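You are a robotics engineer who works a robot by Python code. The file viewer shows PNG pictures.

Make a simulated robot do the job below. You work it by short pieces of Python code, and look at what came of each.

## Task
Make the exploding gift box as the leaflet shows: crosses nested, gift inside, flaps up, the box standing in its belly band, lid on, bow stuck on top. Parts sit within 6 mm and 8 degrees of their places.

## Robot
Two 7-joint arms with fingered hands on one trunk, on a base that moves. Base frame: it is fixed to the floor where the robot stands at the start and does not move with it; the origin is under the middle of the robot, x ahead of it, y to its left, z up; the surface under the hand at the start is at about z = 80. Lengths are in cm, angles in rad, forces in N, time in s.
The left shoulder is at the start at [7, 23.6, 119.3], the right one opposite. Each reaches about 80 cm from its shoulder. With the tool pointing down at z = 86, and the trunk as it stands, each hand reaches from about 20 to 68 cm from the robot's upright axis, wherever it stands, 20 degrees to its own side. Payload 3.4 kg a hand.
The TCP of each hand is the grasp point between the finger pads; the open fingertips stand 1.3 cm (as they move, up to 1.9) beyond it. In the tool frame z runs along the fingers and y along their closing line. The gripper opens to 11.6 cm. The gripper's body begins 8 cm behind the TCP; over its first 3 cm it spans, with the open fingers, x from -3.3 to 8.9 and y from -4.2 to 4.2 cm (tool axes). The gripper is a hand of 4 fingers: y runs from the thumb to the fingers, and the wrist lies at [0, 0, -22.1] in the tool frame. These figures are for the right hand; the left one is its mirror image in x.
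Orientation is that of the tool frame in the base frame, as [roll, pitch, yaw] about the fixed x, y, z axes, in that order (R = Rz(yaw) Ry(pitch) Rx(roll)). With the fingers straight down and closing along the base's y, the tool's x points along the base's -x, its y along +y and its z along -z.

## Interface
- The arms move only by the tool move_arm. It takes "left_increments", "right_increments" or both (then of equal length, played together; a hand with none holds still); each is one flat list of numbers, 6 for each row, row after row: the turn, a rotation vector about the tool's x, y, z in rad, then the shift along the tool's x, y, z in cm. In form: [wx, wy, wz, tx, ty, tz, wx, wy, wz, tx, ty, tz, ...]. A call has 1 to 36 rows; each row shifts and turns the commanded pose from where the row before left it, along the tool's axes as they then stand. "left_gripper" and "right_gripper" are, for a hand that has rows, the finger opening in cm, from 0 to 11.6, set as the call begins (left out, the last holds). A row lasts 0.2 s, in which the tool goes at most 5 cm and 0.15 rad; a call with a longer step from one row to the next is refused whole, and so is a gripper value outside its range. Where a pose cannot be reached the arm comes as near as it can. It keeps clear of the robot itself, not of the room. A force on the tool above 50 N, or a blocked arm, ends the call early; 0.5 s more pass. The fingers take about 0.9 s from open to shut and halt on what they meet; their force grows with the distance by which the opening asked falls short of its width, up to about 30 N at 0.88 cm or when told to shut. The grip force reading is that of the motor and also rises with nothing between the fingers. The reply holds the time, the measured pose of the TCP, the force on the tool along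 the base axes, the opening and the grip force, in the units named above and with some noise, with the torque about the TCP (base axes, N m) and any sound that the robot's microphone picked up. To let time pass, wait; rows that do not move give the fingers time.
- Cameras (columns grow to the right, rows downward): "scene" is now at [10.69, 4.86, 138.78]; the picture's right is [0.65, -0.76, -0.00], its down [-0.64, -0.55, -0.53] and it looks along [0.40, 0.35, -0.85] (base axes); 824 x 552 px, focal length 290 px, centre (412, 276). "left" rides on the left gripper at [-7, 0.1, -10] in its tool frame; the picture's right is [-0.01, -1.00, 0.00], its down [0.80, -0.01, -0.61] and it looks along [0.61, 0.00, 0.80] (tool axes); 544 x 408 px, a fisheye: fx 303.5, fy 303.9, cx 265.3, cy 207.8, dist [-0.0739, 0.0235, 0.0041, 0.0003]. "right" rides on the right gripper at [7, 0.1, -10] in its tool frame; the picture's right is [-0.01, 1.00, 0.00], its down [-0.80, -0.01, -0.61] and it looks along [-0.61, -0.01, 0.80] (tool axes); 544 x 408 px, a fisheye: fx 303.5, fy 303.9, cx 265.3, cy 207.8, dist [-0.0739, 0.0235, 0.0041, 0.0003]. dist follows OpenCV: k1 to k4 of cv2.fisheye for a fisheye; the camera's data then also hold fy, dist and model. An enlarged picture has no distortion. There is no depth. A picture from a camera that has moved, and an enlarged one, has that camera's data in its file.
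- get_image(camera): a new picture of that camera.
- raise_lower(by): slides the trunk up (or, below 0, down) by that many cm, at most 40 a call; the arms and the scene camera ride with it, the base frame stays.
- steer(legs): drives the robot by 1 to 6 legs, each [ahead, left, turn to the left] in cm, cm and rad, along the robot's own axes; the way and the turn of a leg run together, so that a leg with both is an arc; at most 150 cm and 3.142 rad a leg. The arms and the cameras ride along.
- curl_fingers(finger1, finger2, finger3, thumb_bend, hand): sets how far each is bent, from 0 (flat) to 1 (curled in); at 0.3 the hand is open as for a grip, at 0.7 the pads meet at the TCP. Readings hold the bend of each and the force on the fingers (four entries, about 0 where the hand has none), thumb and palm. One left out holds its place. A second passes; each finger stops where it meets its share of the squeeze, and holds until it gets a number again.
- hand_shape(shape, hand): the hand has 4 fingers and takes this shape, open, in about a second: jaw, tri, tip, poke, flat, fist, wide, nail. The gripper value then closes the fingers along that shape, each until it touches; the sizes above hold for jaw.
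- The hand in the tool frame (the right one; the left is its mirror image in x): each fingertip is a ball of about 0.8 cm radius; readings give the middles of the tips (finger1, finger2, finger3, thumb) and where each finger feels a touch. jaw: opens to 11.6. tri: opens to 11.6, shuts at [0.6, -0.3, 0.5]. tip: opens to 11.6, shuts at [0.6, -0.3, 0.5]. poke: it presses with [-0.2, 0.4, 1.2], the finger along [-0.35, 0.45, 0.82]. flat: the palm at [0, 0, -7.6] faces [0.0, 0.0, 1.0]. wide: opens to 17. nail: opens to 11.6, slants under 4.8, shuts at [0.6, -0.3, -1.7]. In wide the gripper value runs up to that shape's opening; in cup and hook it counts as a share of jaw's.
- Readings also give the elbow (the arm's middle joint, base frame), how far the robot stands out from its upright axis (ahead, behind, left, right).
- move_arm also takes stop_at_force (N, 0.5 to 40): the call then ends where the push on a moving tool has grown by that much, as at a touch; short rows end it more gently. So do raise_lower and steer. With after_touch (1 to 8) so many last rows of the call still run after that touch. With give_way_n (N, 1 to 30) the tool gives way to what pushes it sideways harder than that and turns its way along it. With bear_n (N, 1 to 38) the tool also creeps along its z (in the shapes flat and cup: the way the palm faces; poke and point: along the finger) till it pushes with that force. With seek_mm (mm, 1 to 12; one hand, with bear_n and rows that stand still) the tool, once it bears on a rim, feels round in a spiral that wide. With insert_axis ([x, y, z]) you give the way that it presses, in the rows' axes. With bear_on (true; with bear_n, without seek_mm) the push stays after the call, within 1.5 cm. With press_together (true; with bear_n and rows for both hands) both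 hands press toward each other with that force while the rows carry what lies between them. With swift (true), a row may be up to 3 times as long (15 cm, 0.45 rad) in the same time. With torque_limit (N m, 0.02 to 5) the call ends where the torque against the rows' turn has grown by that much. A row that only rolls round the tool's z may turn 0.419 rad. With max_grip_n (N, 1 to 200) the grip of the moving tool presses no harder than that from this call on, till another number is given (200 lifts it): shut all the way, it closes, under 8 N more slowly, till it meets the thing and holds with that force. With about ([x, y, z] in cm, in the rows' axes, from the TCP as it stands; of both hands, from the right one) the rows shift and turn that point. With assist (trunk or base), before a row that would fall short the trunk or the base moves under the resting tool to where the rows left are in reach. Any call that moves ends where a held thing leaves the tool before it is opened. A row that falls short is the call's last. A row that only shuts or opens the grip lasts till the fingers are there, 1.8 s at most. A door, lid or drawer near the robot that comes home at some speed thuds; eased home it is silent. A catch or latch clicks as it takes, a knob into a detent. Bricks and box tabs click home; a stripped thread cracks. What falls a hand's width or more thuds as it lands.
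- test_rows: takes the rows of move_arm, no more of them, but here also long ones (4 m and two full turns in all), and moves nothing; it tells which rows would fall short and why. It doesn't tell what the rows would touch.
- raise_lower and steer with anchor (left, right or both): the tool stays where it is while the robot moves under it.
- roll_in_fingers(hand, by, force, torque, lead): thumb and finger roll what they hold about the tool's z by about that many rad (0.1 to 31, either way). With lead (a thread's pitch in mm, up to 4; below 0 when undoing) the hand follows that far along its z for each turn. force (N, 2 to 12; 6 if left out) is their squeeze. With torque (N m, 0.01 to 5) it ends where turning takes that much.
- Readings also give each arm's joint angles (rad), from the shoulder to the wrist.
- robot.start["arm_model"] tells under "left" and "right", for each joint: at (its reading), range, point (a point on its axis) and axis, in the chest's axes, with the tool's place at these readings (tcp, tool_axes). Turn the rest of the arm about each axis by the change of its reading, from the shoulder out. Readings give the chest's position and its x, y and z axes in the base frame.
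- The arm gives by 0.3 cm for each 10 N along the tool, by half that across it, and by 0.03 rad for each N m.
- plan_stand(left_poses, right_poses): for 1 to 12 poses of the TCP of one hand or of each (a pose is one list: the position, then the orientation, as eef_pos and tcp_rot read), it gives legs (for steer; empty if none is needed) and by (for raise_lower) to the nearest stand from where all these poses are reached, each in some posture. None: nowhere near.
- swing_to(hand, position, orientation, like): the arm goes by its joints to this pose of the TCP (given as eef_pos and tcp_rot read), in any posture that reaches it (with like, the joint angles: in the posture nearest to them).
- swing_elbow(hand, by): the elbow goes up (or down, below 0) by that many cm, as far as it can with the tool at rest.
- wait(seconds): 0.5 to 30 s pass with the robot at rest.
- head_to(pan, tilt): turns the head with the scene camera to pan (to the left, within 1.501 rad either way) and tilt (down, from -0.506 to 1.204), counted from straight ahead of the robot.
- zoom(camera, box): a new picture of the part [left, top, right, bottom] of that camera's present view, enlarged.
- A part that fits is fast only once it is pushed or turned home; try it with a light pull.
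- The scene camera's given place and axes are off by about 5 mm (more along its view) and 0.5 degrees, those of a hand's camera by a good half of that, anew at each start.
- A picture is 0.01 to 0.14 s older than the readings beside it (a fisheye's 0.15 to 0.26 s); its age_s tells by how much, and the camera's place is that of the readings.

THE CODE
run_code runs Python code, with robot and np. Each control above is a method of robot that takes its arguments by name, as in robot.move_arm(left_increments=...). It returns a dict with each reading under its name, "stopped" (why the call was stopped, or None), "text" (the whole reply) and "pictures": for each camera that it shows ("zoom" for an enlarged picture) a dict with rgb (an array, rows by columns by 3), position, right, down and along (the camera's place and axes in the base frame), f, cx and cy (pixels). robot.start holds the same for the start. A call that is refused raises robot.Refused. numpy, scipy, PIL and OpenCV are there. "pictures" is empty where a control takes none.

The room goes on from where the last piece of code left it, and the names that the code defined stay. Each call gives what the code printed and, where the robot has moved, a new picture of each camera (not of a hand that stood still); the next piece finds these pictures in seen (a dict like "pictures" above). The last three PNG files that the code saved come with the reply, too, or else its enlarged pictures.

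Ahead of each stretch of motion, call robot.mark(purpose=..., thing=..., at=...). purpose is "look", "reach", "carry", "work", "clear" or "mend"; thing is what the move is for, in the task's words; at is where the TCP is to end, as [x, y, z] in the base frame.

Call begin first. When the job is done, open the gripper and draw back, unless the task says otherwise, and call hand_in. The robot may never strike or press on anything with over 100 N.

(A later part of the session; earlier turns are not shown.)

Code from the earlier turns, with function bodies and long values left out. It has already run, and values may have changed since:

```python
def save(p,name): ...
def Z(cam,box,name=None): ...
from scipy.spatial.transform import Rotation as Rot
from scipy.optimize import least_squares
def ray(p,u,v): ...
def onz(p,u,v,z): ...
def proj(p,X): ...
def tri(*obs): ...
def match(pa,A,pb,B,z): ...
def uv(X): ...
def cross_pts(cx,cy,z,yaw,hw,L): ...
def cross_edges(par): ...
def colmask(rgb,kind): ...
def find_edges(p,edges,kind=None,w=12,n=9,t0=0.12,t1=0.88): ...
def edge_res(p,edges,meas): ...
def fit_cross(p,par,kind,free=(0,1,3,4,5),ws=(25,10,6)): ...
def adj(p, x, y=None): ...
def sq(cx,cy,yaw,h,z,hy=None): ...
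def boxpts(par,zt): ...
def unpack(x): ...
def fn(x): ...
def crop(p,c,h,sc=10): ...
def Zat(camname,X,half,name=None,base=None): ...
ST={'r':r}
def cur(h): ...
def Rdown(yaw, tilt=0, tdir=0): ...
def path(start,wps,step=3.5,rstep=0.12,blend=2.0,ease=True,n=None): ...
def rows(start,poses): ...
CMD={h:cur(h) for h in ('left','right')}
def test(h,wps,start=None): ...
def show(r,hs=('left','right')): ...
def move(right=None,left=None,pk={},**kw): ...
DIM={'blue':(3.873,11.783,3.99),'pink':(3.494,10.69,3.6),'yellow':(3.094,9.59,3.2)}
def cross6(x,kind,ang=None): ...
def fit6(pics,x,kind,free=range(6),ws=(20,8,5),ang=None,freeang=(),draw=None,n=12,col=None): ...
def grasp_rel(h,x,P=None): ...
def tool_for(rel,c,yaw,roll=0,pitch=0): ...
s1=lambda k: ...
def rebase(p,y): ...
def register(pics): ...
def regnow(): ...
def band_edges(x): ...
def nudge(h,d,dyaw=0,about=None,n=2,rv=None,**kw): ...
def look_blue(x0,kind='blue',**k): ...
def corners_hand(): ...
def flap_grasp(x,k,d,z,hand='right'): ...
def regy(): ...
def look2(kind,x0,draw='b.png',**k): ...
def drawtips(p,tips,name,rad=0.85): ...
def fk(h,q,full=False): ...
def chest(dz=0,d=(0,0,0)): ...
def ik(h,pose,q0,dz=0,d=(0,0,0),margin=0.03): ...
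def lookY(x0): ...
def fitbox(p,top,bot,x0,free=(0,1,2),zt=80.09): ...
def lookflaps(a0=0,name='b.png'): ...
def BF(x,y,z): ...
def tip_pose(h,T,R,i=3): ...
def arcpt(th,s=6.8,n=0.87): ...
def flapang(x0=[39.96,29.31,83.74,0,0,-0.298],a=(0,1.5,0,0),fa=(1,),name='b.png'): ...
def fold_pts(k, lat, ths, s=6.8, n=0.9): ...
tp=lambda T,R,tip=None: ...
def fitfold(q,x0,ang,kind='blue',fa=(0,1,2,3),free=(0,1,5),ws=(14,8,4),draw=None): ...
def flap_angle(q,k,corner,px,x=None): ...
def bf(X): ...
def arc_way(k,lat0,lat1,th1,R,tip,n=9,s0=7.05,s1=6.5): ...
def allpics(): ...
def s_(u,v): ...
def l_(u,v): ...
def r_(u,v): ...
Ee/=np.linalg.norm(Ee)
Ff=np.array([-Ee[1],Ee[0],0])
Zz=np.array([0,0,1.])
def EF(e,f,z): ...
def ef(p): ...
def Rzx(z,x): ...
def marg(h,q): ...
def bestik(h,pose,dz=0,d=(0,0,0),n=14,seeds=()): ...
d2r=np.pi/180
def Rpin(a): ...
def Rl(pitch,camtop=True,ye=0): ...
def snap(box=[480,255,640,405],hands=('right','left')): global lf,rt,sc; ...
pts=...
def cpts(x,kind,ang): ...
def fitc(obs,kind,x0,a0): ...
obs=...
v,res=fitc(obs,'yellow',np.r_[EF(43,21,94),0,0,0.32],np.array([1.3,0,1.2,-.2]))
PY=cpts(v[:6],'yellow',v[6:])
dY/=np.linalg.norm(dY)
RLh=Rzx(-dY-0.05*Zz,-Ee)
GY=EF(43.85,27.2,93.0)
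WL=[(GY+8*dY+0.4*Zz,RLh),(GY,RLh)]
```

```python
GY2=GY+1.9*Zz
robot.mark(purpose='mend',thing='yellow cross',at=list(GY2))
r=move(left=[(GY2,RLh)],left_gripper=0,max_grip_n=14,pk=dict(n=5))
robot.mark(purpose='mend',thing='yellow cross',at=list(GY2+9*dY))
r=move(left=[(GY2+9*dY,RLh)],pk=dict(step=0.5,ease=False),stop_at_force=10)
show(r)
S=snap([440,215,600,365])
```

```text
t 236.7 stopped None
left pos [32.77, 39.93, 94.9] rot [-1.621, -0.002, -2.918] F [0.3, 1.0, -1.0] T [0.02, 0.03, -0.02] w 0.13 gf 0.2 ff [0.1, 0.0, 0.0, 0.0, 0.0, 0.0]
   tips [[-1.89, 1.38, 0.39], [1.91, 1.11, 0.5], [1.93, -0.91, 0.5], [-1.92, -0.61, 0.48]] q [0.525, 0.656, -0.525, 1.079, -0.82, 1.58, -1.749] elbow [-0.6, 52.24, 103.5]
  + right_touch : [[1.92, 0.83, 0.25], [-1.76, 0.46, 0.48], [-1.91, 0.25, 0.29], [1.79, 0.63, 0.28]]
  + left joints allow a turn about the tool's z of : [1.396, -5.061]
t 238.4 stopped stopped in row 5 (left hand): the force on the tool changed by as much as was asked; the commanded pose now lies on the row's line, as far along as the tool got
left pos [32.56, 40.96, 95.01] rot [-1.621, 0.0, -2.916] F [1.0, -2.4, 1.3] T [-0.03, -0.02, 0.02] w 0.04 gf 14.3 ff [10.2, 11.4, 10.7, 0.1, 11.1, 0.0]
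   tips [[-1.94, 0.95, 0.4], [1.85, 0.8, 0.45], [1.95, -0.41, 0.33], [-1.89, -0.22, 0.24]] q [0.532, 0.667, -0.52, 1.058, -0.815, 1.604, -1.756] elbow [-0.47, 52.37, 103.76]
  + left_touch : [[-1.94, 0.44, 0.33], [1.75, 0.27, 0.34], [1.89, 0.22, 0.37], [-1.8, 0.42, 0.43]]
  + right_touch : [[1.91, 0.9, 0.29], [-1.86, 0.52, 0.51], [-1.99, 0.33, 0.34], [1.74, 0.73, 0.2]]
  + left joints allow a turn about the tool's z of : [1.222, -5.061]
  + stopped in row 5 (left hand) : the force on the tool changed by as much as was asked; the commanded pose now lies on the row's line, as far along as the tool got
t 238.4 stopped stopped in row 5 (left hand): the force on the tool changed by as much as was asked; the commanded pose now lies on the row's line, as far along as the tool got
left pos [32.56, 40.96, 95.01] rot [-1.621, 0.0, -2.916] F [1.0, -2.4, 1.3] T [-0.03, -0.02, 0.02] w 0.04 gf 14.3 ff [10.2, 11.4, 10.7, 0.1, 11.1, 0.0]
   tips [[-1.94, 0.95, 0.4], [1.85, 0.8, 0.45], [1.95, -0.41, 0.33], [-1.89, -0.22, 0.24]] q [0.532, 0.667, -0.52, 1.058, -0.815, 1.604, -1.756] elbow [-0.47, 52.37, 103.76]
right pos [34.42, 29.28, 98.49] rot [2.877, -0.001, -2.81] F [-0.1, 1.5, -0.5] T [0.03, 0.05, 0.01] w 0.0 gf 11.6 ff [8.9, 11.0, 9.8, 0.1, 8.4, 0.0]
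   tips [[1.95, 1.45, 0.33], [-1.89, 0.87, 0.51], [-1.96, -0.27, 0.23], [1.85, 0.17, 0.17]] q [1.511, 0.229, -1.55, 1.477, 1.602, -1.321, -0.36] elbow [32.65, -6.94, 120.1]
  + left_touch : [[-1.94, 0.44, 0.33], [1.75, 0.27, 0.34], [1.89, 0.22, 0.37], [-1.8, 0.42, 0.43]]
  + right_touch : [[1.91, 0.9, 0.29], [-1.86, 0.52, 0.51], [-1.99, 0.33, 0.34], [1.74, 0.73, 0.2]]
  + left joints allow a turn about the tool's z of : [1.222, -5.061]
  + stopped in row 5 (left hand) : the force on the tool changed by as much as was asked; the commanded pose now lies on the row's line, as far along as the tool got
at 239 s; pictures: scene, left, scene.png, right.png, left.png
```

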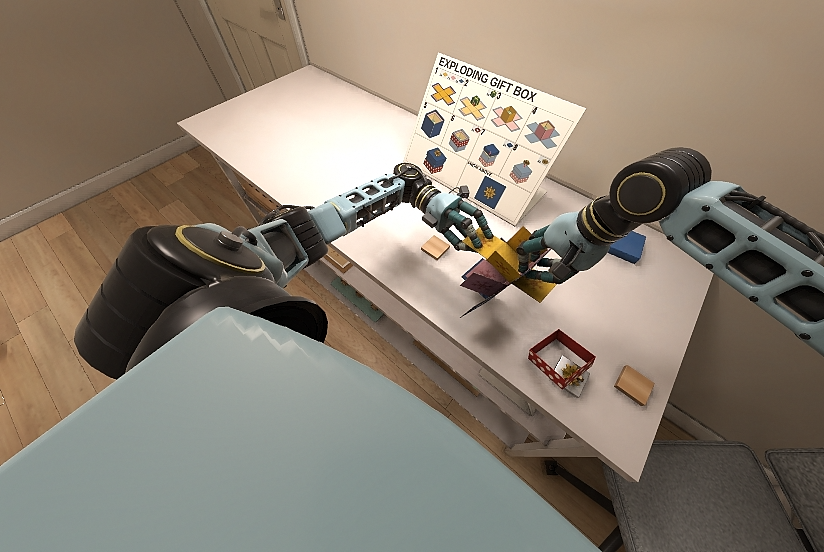

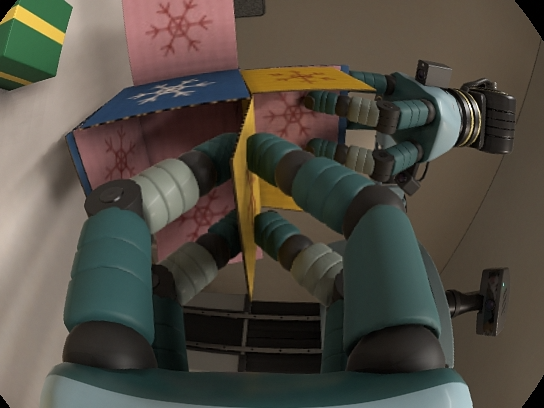

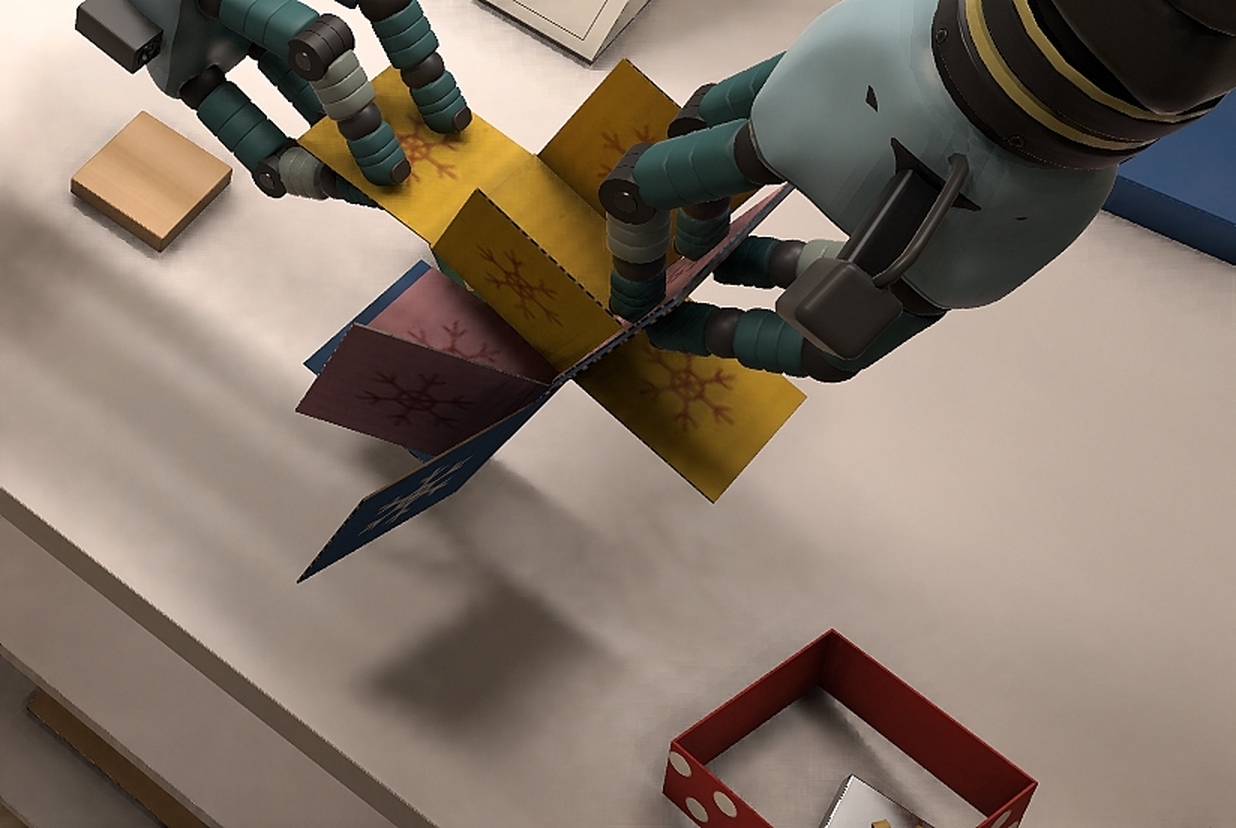

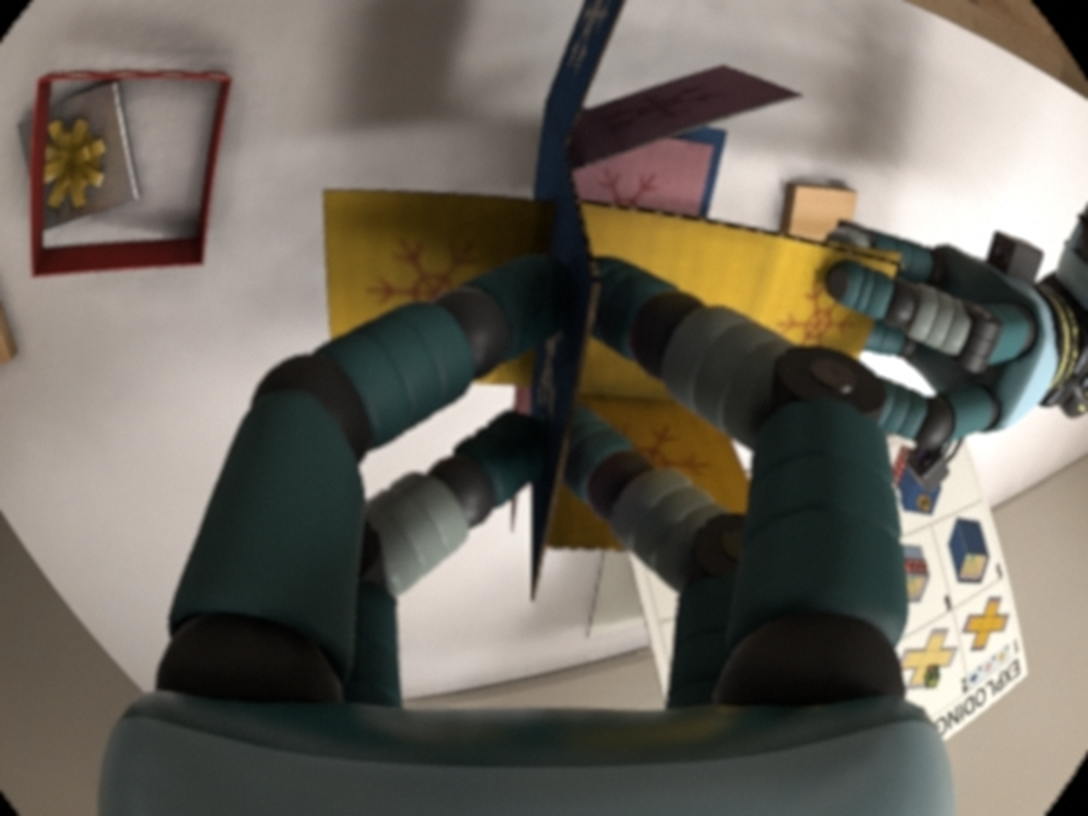

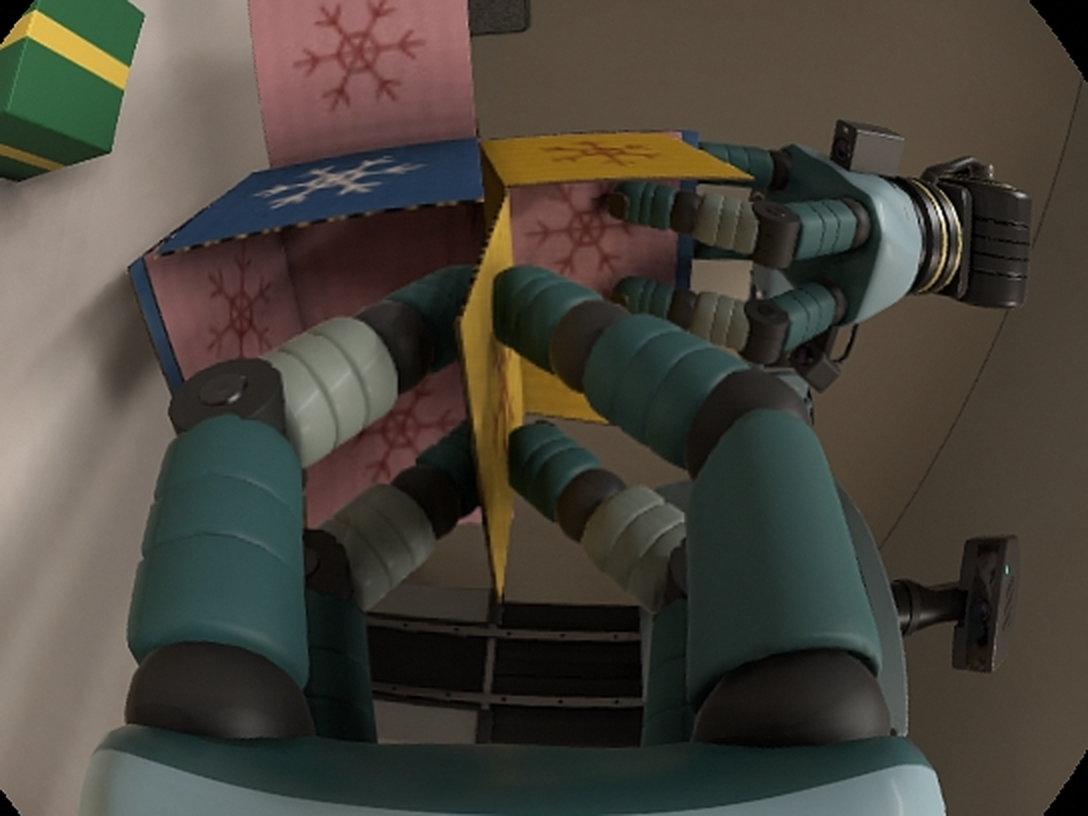

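```python
CMD['left']=(cur('left')[0],RLh)
p0=CMD['left'][0]-0.75*dY
ds=-Ee+0.09*Ff+0.03*Zz;ds/=np.linalg.norm(ds)
robot.mark(purpose='mend',thing='yellow cross',at=list(p0+9*ds))
r=move(left=[(p0+0.2*ds,RLh),(p0+9*ds,RLh)],pk=dict(step=0.5,ease=False,blend=0.2),stop_at_force=7)
show(r,('right',))
S=snap([440,215,600,365])
```

```text
t 241.8 stopped stopped in row 7 (left hand): the force on the tool changed by as much as was asked; the commanded pose now lies on the row's line, as far along as the tool got
left pos [31.26, 40.03, 94.96] rot [-1.626, -0.004, -2.902] F [1.9, 2.6, 0.3] T [0.02, 0.09, 0.15] w 0.04 gf 14.1 ff [13.1, 11.5, 12.0, 0.0, 11.6, 0.0]
   tips [[-1.9, 0.97, 0.3], [1.86, 0.57, 0.32], [1.82, -0.45, 0.44], [-1.89, -0.22, 0.24]] q [0.452, 0.709, -0.497, 1.175, -0.799, 1.546, -1.737] elbow [-2.59, 53.0, 103.61]
  + left_touch : [[-1.94, 0.47, 0.38], [1.86, 0.15, 0.37], [1.9, 0.1, 0.28], [-1.77, 0.38, 0.22]]
  + right_touch : [[1.9, 0.81, 0.25], [-1.82, 0.62, 0.45], [-1.97, 0.36, 0.31], [1.86, 0.66, 0.29]]
  + left joints allow a turn about the tool's z of : [1.396, -5.061]
  + stopped in row 7 (left hand) : the force on the tool changed by as much as was asked; the commanded pose now lies on the row's line, as far along as the tool got
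t 241.8 stopped stopped in row 7 (left hand): the force on the tool changed by as much as was asked; the commanded pose now lies on the row's line, as far along as the tool got
right pos [34.22, 29.09, 98.68] rot [2.877, -0.01, -2.796] F [-1.4, -2.4, -0.5] T [-0.01, 0.02, 0.08] w 0.0 gf 12.8 ff [6.8, 11.1, 9.9, 0.0, 9.8, 0.0]
   tips [[1.95, 1.45, 0.33], [-1.87, 0.96, 0.6], [-1.89, -0.11, 0.19], [1.91, 0.1, 0.15]] q [1.511, 0.232, -1.546, 1.48, 1.613, -1.33, -0.372] elbow [32.73, -6.69, 120.32]
  + left_touch : [[-1.94, 0.47, 0.38], [1.86, 0.15, 0.37], [1.9, 0.1, 0.28], [-1.77, 0.38, 0.22]]
  + right_touch : [[1.9, 0.81, 0.25], [-1.82, 0.62, 0.45], [-1.97, 0.36, 0.31], [1.86, 0.66, 0.29]]
  + left joints allow a turn about the tool's z of : [1.396, -5.061]
  + stopped in row 7 (left hand) : the force on the tool changed by as much as was asked; the commanded pose now lies on the row's line, as far along as the tool got
at 243 s; pictures: scene, left, scene.png, right.png, left.png
```

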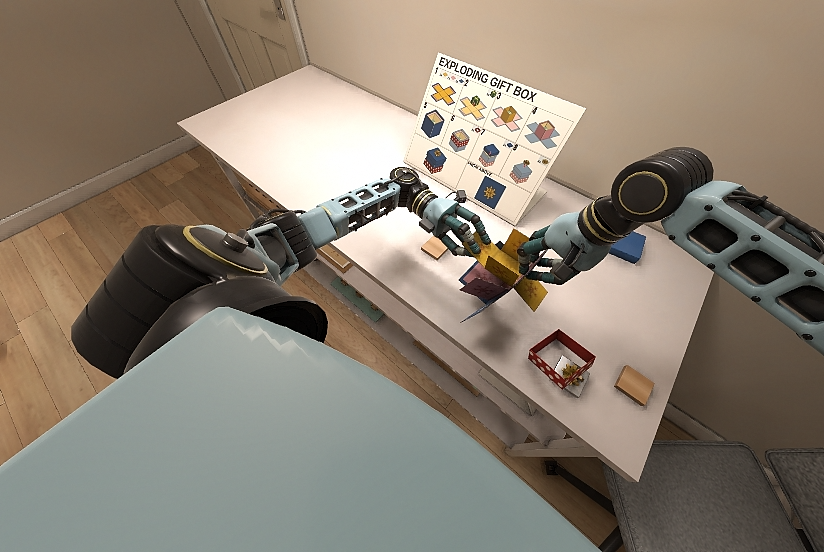

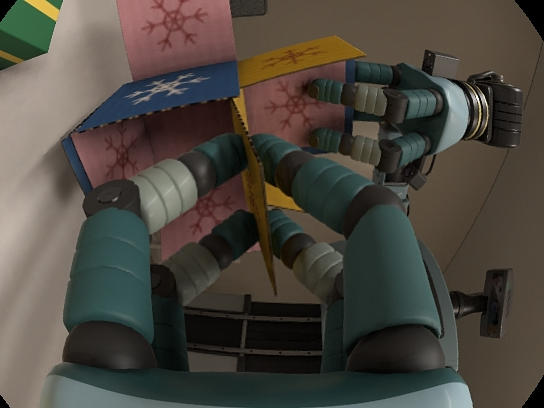

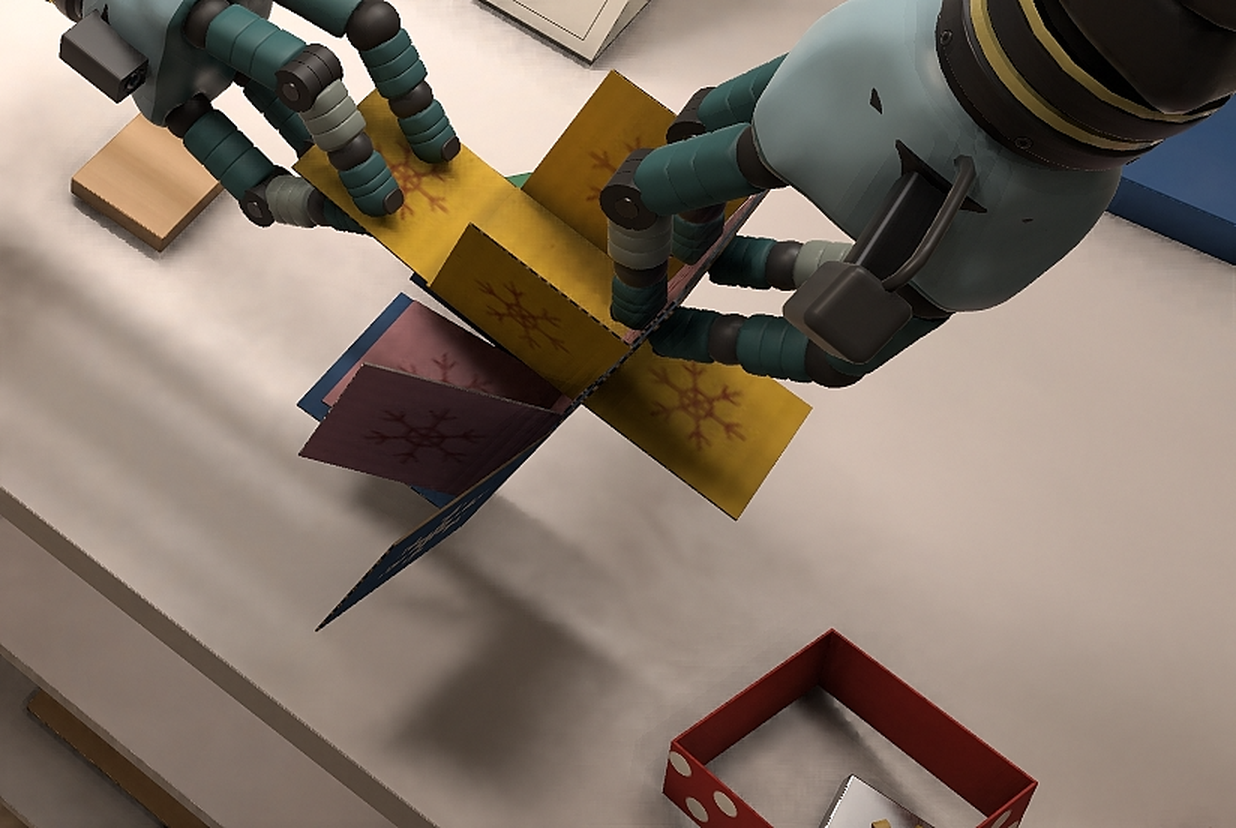

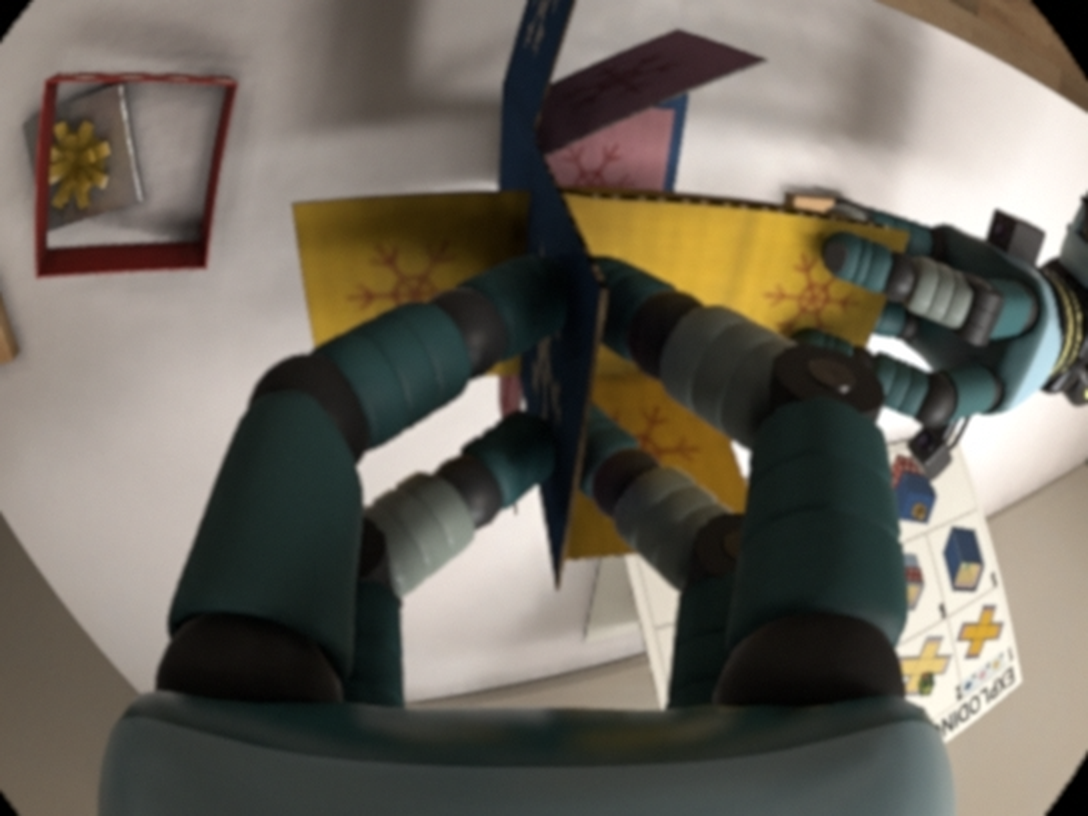

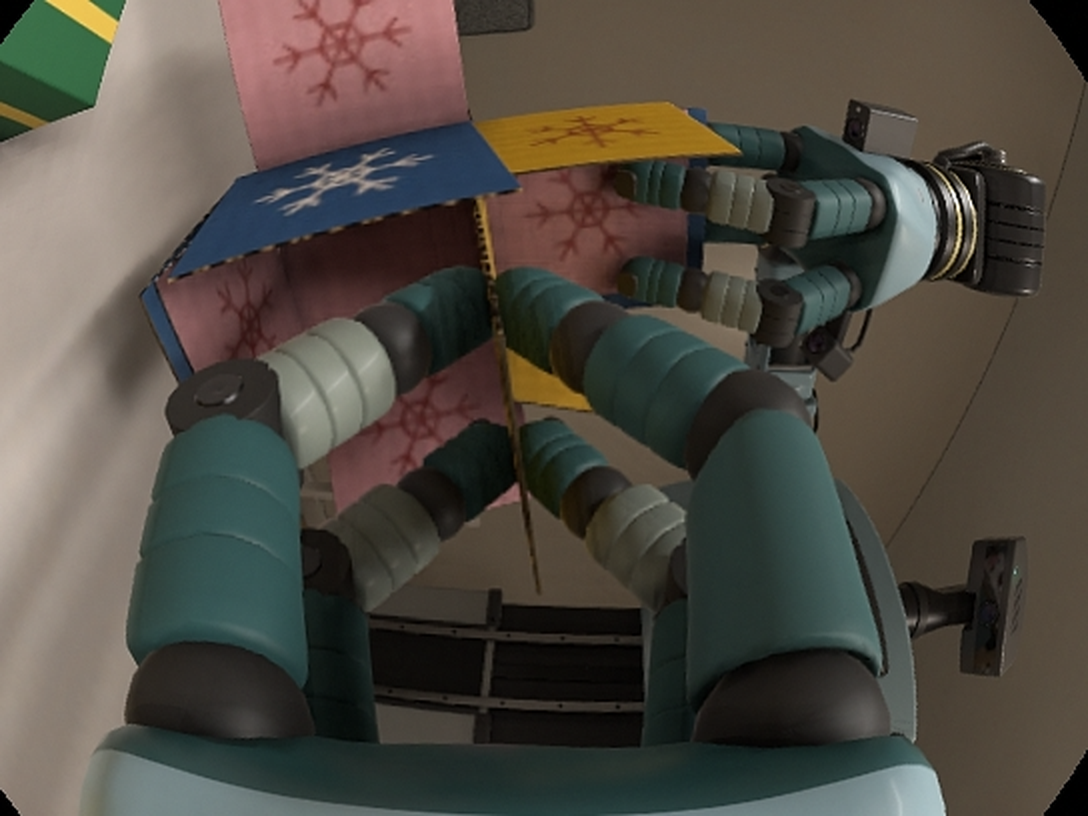

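```python
a=Z('left',[200,30,300,105],'a.png');b=Z('right',[230,50,330,125],'b.png');c=Z('scene',[495,250,545,295],'c.png')
r=robot.wait(seconds=1);ST['r']=r;show(r)
```

```text
t 248.3 stopped None
left pos [31.37, 40.03, 94.94] rot [-1.617, -0.003, -2.915] F [2.1, -1.1, -0.3] T [-0.01, 0.08, 0.04] w 0.04 gf 14.0 ff [11.7, 11.2, 12.5, 0.1, 10.3, 0.0]
   tips [[-1.9, 0.97, 0.3], [1.91, 0.75, 0.26], [1.9, -0.43, 0.33], [-1.85, -0.22, 0.32]] q [0.466, 0.698, -0.504, 1.154, -0.801, 1.564, -1.744] elbow [-2.0, 52.49, 103.22]
right pos [34.2, 29.13, 98.65] rot [2.875, -0.004, -2.796] F [-0.9, -0.6, 0.0] T [0.12, -0.02, 0.15] w 0.0 gf 11.6 ff [8.2, 14.1, 9.7, 0.1, 10.5, 0.0]
   tips [[1.88, 1.33, 0.35], [-1.88, 1.02, 0.54], [-1.89, -0.11, 0.19], [1.91, 0.1, 0.15]] q [1.511, 0.232, -1.546, 1.48, 1.609, -1.328, -0.374] elbow [32.73, -6.69, 120.32]
  + left_mean force : [1.14, 1.33, 0.08]
  + left_touch : [[-1.88, 0.48, 0.34], [1.85, 0.17, 0.4], [1.88, 0.02, 0.23], [-1.77, 0.35, 0.24]]
  + right_mean force : [-1.32, -1.33, 0.86]
  + right_touch : [[1.99, 0.83, 0.13], [-1.79, 0.48, 0.52], [-1.91, 0.37, 0.33], [2.0, 0.55, 0.35]]
at 248 s; pictures: scene, a.png, b.png, c.png
```

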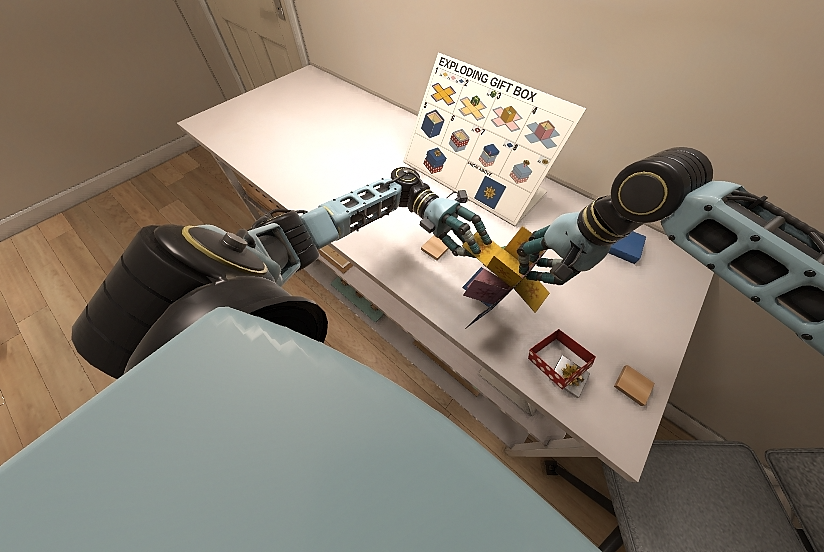

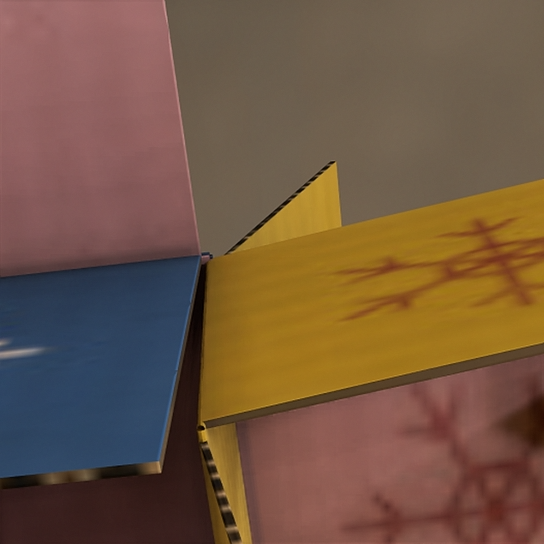

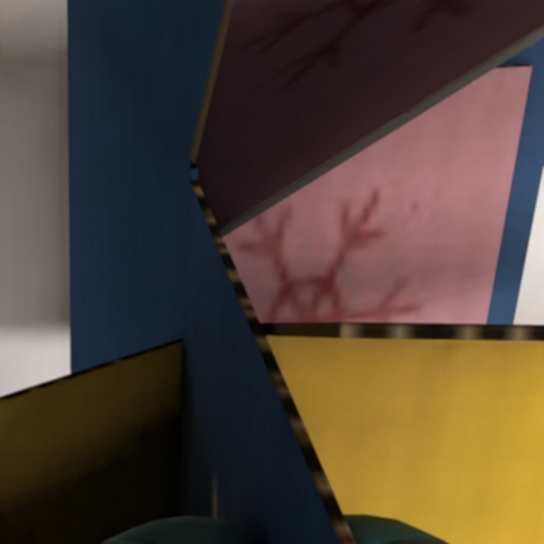

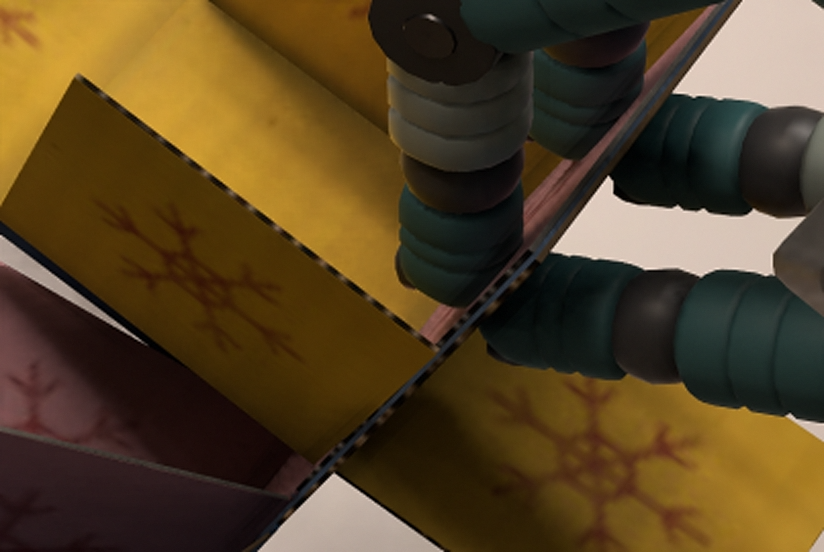

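```python
slot=EF(42.2,17.5,94.9)
pR,RR=cur('right');CMD['right']=(pR,RR);CMD['left']=(cur('left')[0],RLh)
Q=Rot.from_rotvec(Ee*28*d2r).as_matrix()
tgt=(slot+Q@(pR-slot),Q@RR);print(ef(tgt[0]),ef(tgt[1][:,2]))
robot.mark(purpose='mend',thing='pink and blue crosses',at=list(tgt[0]))
r=move(right=[tgt],left=[(CMD['left'][0]+0.7*Ee,RLh)],pk=dict(rstep=0.08),max_grip_n=17,stop_at_force=12)
robot.mark(purpose='mend',thing='yellow cross',at=list(CMD['left'][0]+8*dY))
r=robot.move_arm(left_increments=[0]*6*18,bear_n=18,insert_axis=[0,0,-1]);ST['r']=r;show(r);print(r['text'][:600])
S=snap([440,215,600,365])
```

```text
[41.73 14.99 97.81] [-0.01  0.69 -0.73]
t 251.6 stopped stopped in row 8 (left hand): the force on the tool changed by as much as was asked; the commanded pose now lies on the row's line, as far along as the tool got
right pos [34.71, 27.81, 97.71] rot [2.404, 0.006, -2.805] F [-0.7, 0.9, -1.1] T [-0.02, -0.06, 0.06] w 0.0 gf 17.3 ff [14.7, 17.8, 16.4, 0.0, 14.2, 0.1]
   tips [[1.87, 1.48, 0.32], [-1.9, 1.06, 0.58], [-1.89, 0.01, 0.1], [1.86, 0.32, 0.13]] q [1.234, 0.553, -1.388, 1.688, 1.682, -0.963, -0.621] elbow [31.61, -16.15, 114.39]
left pos [32.01, 39.97, 95.13] rot [-1.616, -0.003, -2.918] F [0.3, 0.4, 0.9] T [-0.05, 0.05, -0.04] w 0.04 gf 17.0 ff [13.0, 12.6, 13.8, 0.0, 12.9, 0.0]
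   tips [[-1.83, 1.1, 0.27], [1.89, 0.8, 0.39], [1.89, -0.39, 0.16], [-1.91, 0.0, 0.25]] q [0.494, 0.677, -0.513, 1.119, -0.808, 1.574, -1.744] elbow [-1.23, 52.53, 103.25]
  + left_touch : [[-1.87, 0.57, 0.25], [1.77, 0.31, 0.35], [1.94, 0.2, 0.16], [-1.78, 0.48, 0.3]]
  + right_touch : [[1.94, 1.01, 0.31], [-1.79, 0.6, 0.44], [-1.83, 0.6, 0.33], [1.88, 0.73, 0.28]]
  + left joints allow a turn about the tool's z of : [1.396, -5.061]
  + right joints allow a turn about the tool's z of : [3.665, -2.269]
  + stopped in row 8 (left hand) : the force on the tool changed by as much as was asked; the commanded pose now lies on the row's line, as far along as the tool got
t 256.0 stopped None
left pos [31.45, 42.18, 95.23] rot [-1.615, -0.002, -2.917] F [3.2, -13.2, 2.6] T [-0.11, 0.04, -0.02] w 0.04 gf 16.6 ff [13.6, 13.0, 13.7, 0.1, 13.9, 0.0]
   tips [[-1.88, 0.97, 0.29], [1.87, 0.64, 0.45], [1.88, -0.34, 0.33], [-1.94, -0.22, 0.33]] q [0.52, 0.693, -0.504, 1.049, -0.799, 1.639, -1.766] elbow [-1.21, 53.09, 103.88]
right pos [34.53, 27.91, 97.78] rot [2.41, 0.005, -2.8] F [-1.7, 12.3, -4.4] T [0.06, -0.02, 0.03] w 0.0 gf 16.7 ff [14.2, 18.7, 11.3, 0.0, 10.6, 0.0]
   tips [[1.87, 1.48, 0.32], [-1.93, 1.2, 0.75], [-1.9, 0.09, 0.15], [1.87, 0.35, 0.07]] q [1.239, 0.541, -1.391, 1.679, 1.679, -0.972, -0.616] elbow [31.62, -15.93, 114.17]
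  + left_mean force : [2.22, -10.16, 2.62]
  + left_touch : [[-1.88, 0.51, 0.21], [1.82, 0.26, 0.35], [1.93, 0.1, 0.48], [-1.79, 0.33, 0.37]]
  + right_mean force : [-2.28, 10.34, -2.53]
  + right_touch : [[1.88, 1.09, 0.22], [-1.79, 0.72, 0.49], [-1.94, 0.5, 0.21], [1.83, 0.89, 0.16]]
  + left joints allow a turn about the tool's z of : [1.222, -5.061]
clock: 256.0
left_eef_pos: [31.45, 42.18, 95.23]
left_tcp_rot: [-1.615, -0.002, -2.917]
left_force: [3.2, -13.2, 2.6]
left_mean force: [2.22, -10.16, 2.62]
left_torque: [-0.11, 0.04, -0.02]
left_grip_width: 0.04
left_gripper_force: 16.6
left_shape: jaw
left_bend: [0.69, 0.71, 0.72, 0.7]
left_finger forces: [13.6, 13.0, 13.7, 0.1, 13.9, 0.0]
left_fingertips: [[-1.88, 0.97, 0.29], [1.87, 0.64, 0.45], [1.88, -0.34, 0.33], [-1.94, -0.22, 0.33]]
left_touch: [[-1.88, 0.51, 0.21], [1.82, 0.26, 0.35], [1.93, 0.1, 0.48], [-1.79, 0.33, 0.37]]
left_joint angles: [0.52, 0.693, -0.504, 1.049, -0.799, 1.639
at 257 s; pictures: scene, right, left, scene.png, right.png, left.png
```

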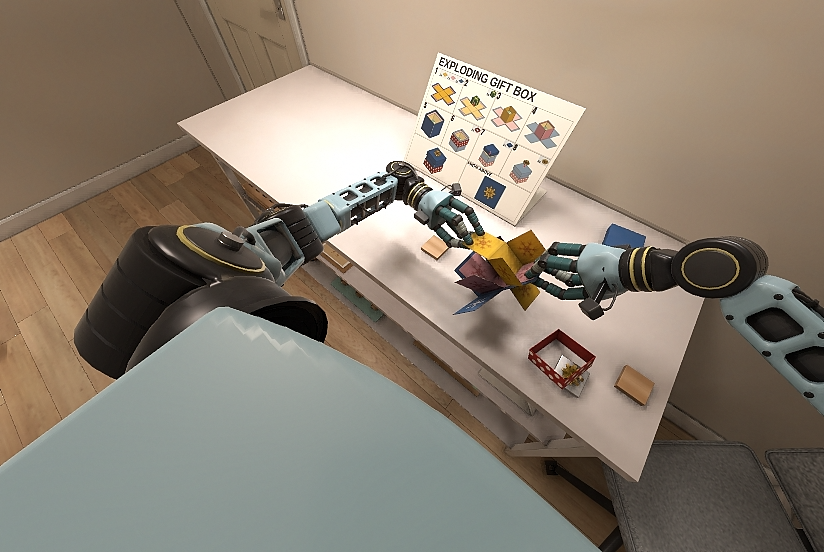

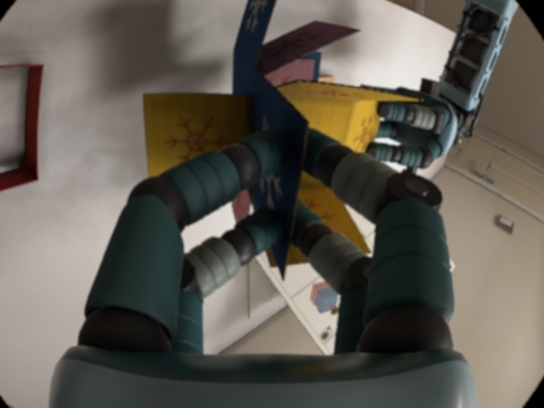

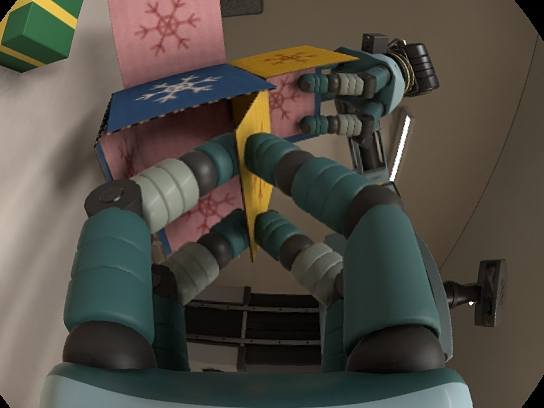

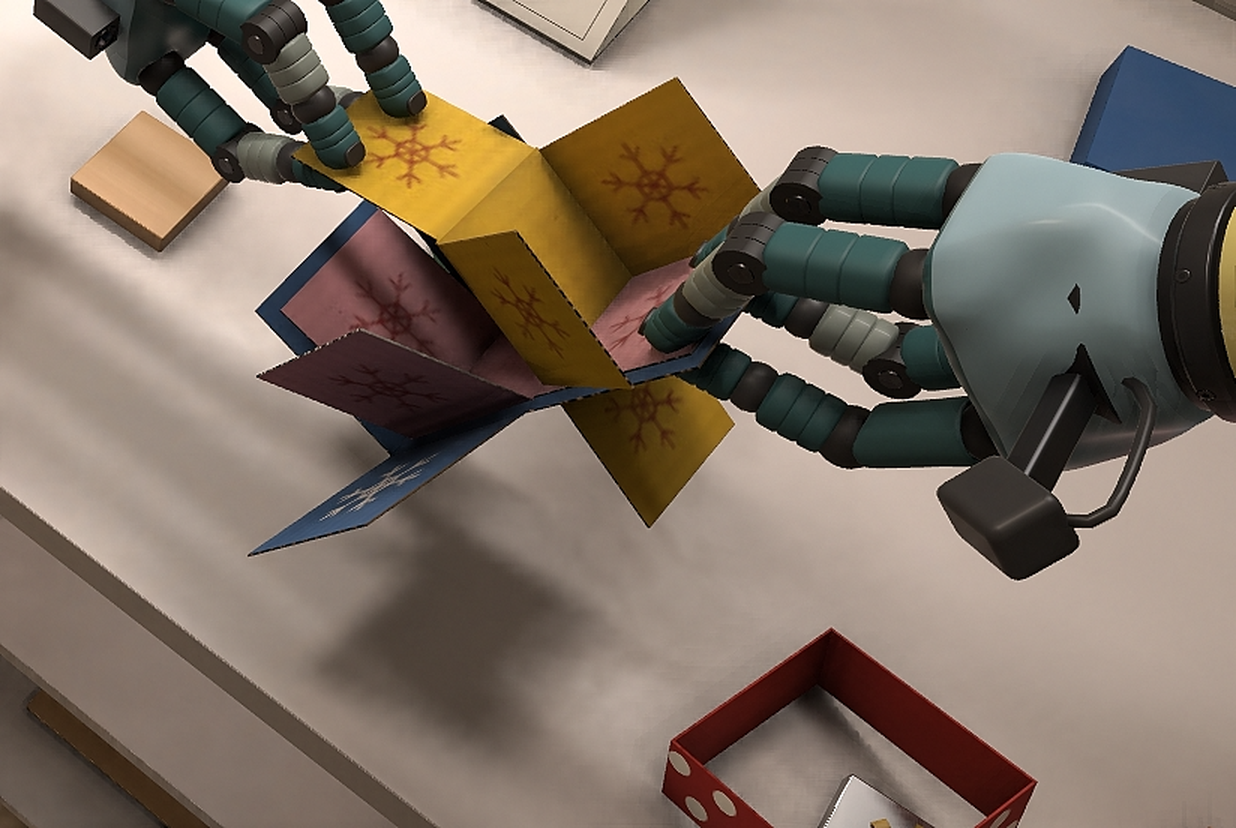

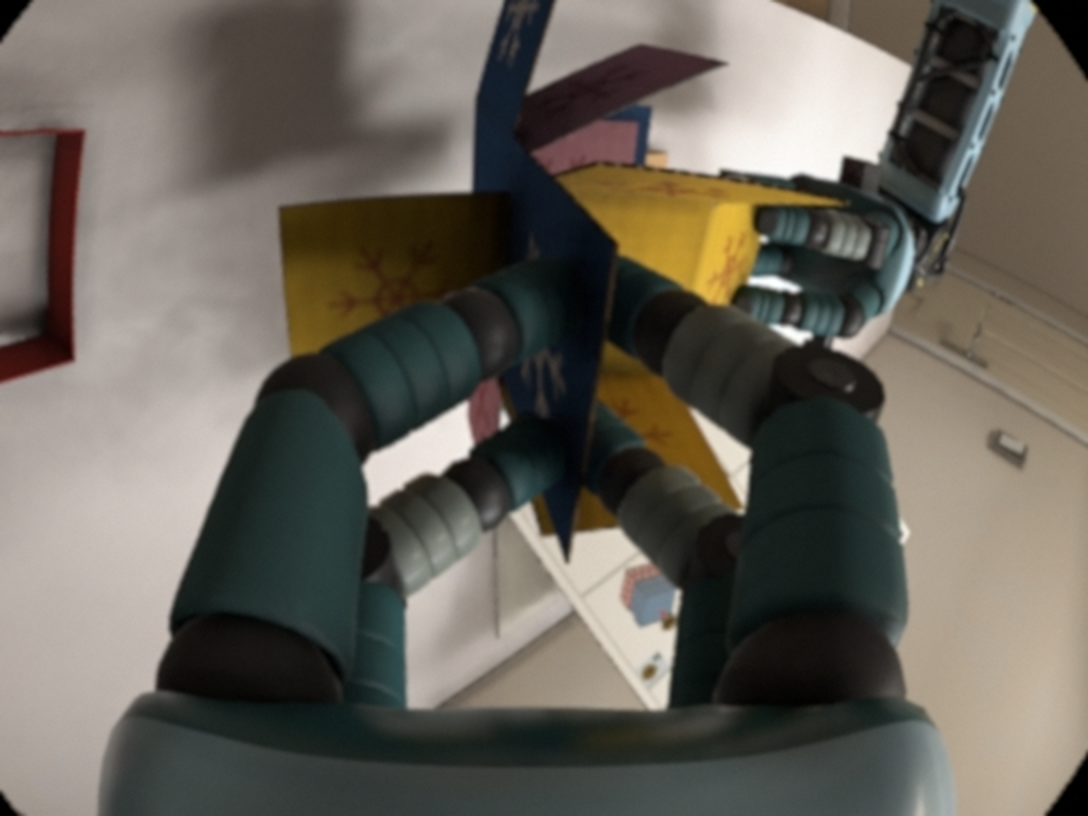

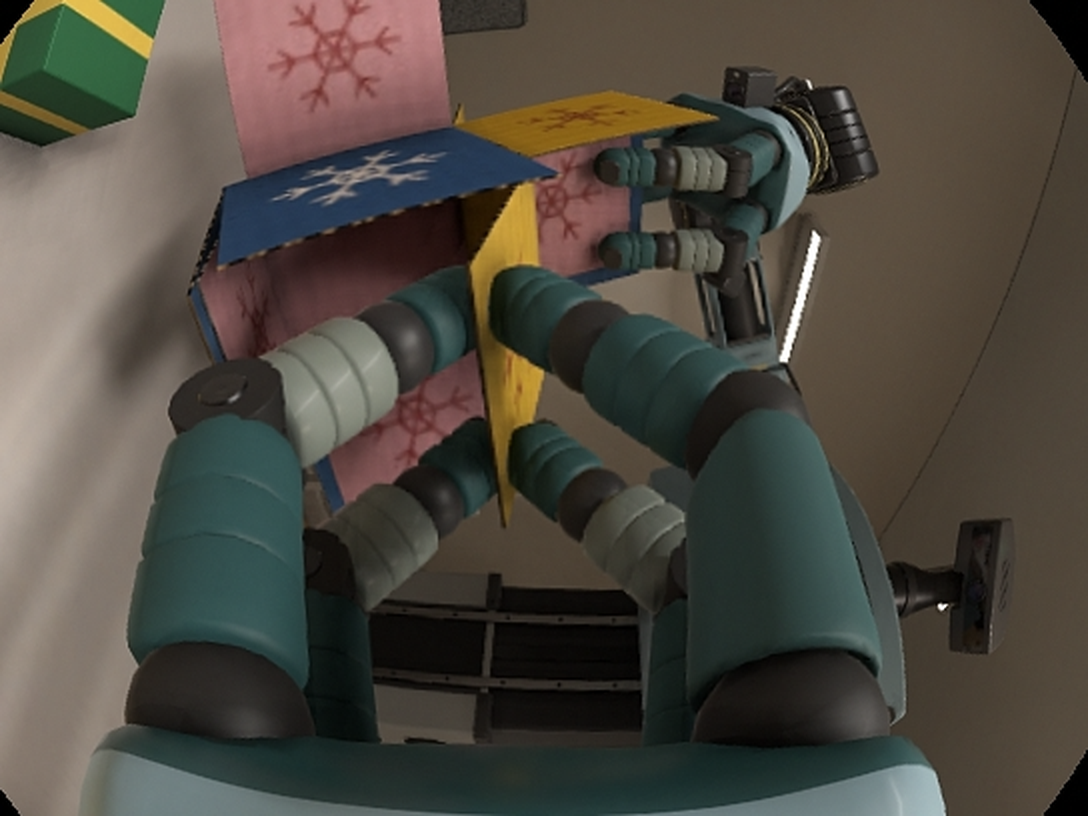

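```python
obs={'AtB':[s_(293,153),l_(503,527)],'AhB':[s_(437,243)],'AhD':[s_(541,150),l_(519,182)],'DtA':[s_(677,78),l_(718,118)],'DtC':[l_(610,92)],'DhC':[s_(633,275),l_(456,126)],
'BtA':[s_(518,232),r_(848,202)],'BtC':[s_(631,388),r_(600,165)],'CtB':[s_(649,527),r_(279,208)],'CtD':[s_(734,425)],'ChB':[r_(512,192),s_(563,404)]}
v,res=fitc(obs,'yellow',np.r_[EF(43,22,95),0,0,0.22],np.array([1.3,-.3,1.5,0]))
print(v,res.tolist());PY=cpts(v[:6],'yellow',v[6:]);print({k:ef(p).tolist() for k,p in PY.items()})
for k,o_ in {'blue BtA':[s_(248,555)],'blue BtC':[s_(368,524)],'blue CtB':[r_(616,243),s_(700,366)],'blue AtB':[s_(257,311),r_(651,107)],'pinkB tA':[s_(257,377),r_(643,45)],'pinkB tC':[s_(358,330),r_(726,64)],'blueD tC':[s_(502,115),l_(556,175)],'blue CB':[s_(527,400),r_(517,133)]}.items():
    if len(o_)>1: X,e=tri(*o_);print(k,ef(X),e)
print(ef(cur('left')[0]),ef(cur('right')[0]))
```

```text
[33.727 34.457 93.908  0.474  0.147  0.233  1.514 -0.613  1.19  -0.025] [[-0.03, 0.18], [0.09, 0.02], [0.08, -0.06], [-0.25, 0.03], [0.36, -0.63], [-0.1, 0.1], [0.14, -0.03], [0.08, -0.06], [0.15, 0.38], [-0.12, -0.12], [-0.06, -0.02], [-0.16, -0.0], [0.08, 0.02], [-0.01, -0.01], [0.06, 0.03], [0.16, -0.34], [0.01, 0.0], [-0.03, -0.02], [-0.58, -0.69]]
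{'DhA': [46.47, 24.35, 95.08], 'DtA': [47.12, 21.31, 100.66], 'DhC': [45.86, 18.92, 92.19], 'DtC': [46.5, 15.88, 97.77], 'AhB': [40.22, 24.86, 95.67], 'AtB': [40.58, 31.19, 94.88], 'AhD': [46.38, 24.45, 95.14], 'AtD': [46.73, 30.78, 94.34], 'BhC': [39.5, 19.34, 92.74], 'BtC': [37.4, 16.69, 98.16], 'BhA': [40.11, 24.78, 95.63], 'BtA': [38.01, 22.13, 101.05], 'ChD': [45.74, 18.83, 92.15], 'CtD': [45.1, 13.29, 89.02], 'ChB': [39.59, 19.24, 92.68], 'CtB': [38.95, 13.7, 89.56]}
blue CtB [38.27 15.48 99.68] [0.02, 0.02]
blue AtB [37.94 29.96 89.22] [0.21, 0.21]
pinkB tA [35.03 28.05 90.07] [0.23, 0.23]
pinkB tC [35.35 25.03 95.75] [0.08, 0.08]
blueD tC [46.52 26.12 95.72] [0.03, 0.03]
blue CB [38.01 19.33 93.12] [0.28, 0.28]
[43.3  29.89 95.23] [41.65 15.39 97.78]
at 257 s; pictures: none, as the robot has not moved
```

```python
CMD['left']=(cur('left')[0],RLh);CMD['right']=cur('right');RR=CMD['right'][1]
GL=EF(43.15,25.8,95.35)
robot.mark(purpose='mend',thing='yellow cross',at=list(GL))
pL=CMD['left'][0]
r=move(left=[(pL-0.1*Ff,RLh)],left_gripper=1.4,pk=dict(n=2))
r=move(left=[(GL,RLh)],pk=dict(step=1.2))
r=robot.move_arm(left_increments=[0]*6,left_gripper=0,max_grip_n=200);ST['r']=r;show(r,('left',))
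S=snap([440,215,600,365])
```

```text
t 258.8 stopped None
left pos [31.27, 42.54, 95.13] rot [-1.618, 0.0, -2.915] F [0.5, -0.6, -0.6] T [0.03, 0.01, -0.01] w 1.51 gf 0.0 ff [0.0, 0.0, 0.4, 0.0, 0.1, 0.0]
   tips [[-1.94, 1.47, 0.48], [1.87, 1.55, 0.4], [1.89, -1.6, 0.44], [-1.96, -1.46, 0.49]] q [0.525, 0.693, -0.504, 1.038, -0.801, 1.646, -1.768] elbow [-1.04, 52.78, 104.04]
  + left_touch : [None, None, [1.85, -0.89, 0.66], None]
  + right_touch : [[1.9, 1.14, 0.15], [-1.77, 0.78, 0.37], [-1.89, 0.5, 0.4], [1.74, 0.81, 0.32]]
  + left joints allow a turn about the tool's z of : [1.222, -5.061]
t 260.4 stopped None
left pos [32.46, 38.55, 95.41] rot [-1.618, 0.0, -2.915] F [-0.5, 0.0, -0.2] T [-0.02, 0.01, 0.0] w 1.45 gf 0.0 ff [0.1, 0.1, 0.0, 0.0, 0.0, 0.0]
   tips [[-1.94, 1.47, 0.48], [1.87, 1.55, 0.4], [1.86, -1.47, 0.52], [-1.96, -1.46, 0.49]] q [0.489, 0.665, -0.518, 1.155, -0.819, 1.538, -1.726] elbow [-1.33, 51.91, 103.05]
  + right_touch : [[1.93, 1.03, 0.18], [-1.83, 0.71, 0.38], [-1.89, 0.52, 0.3], [1.78, 0.84, 0.29]]
  + left joints allow a turn about the tool's z of : [1.396, -5.061]
t 261.9 stopped None
left pos [32.5, 38.75, 95.25] rot [-1.62, -0.002, -2.915] F [-1.0, 1.7, -0.1] T [0.11, 0.09, -0.01] w 0.0 gf 30.2 ff [22.9, 20.2, 20.4, 0.1, 20.3, 0.0]
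   tips [[-1.9, 0.68, 0.41], [1.92, 0.51, 0.28], [1.84, -0.64, 0.36], [-1.95, -0.36, 0.3]] q [0.489, 0.667, -0.518, 1.152, -0.819, 1.539, -1.726] elbow [-1.59, 52.27, 103.16]
  + left_mean force : [-0.09, 0.86, -0.14]
  + left_touch : [[-1.85, 0.34, 0.49], [1.74, -0.05, 0.45], [1.92, -0.2, 0.16], [-1.89, -0.04, 0.19]]
  + right_mean force : [-0.05, -0.45, 0.12]
  + right_touch : [[1.84, 1.0, 0.24], [-1.84, 0.65, 0.53], [-1.96, 0.57, 0.2], [1.82, 0.76, 0.23]]
  + left joints allow a turn about the tool's z of : [1.396, -5.061]
at 263 s; pictures: scene, left, scene.png, right.png, left.png
```

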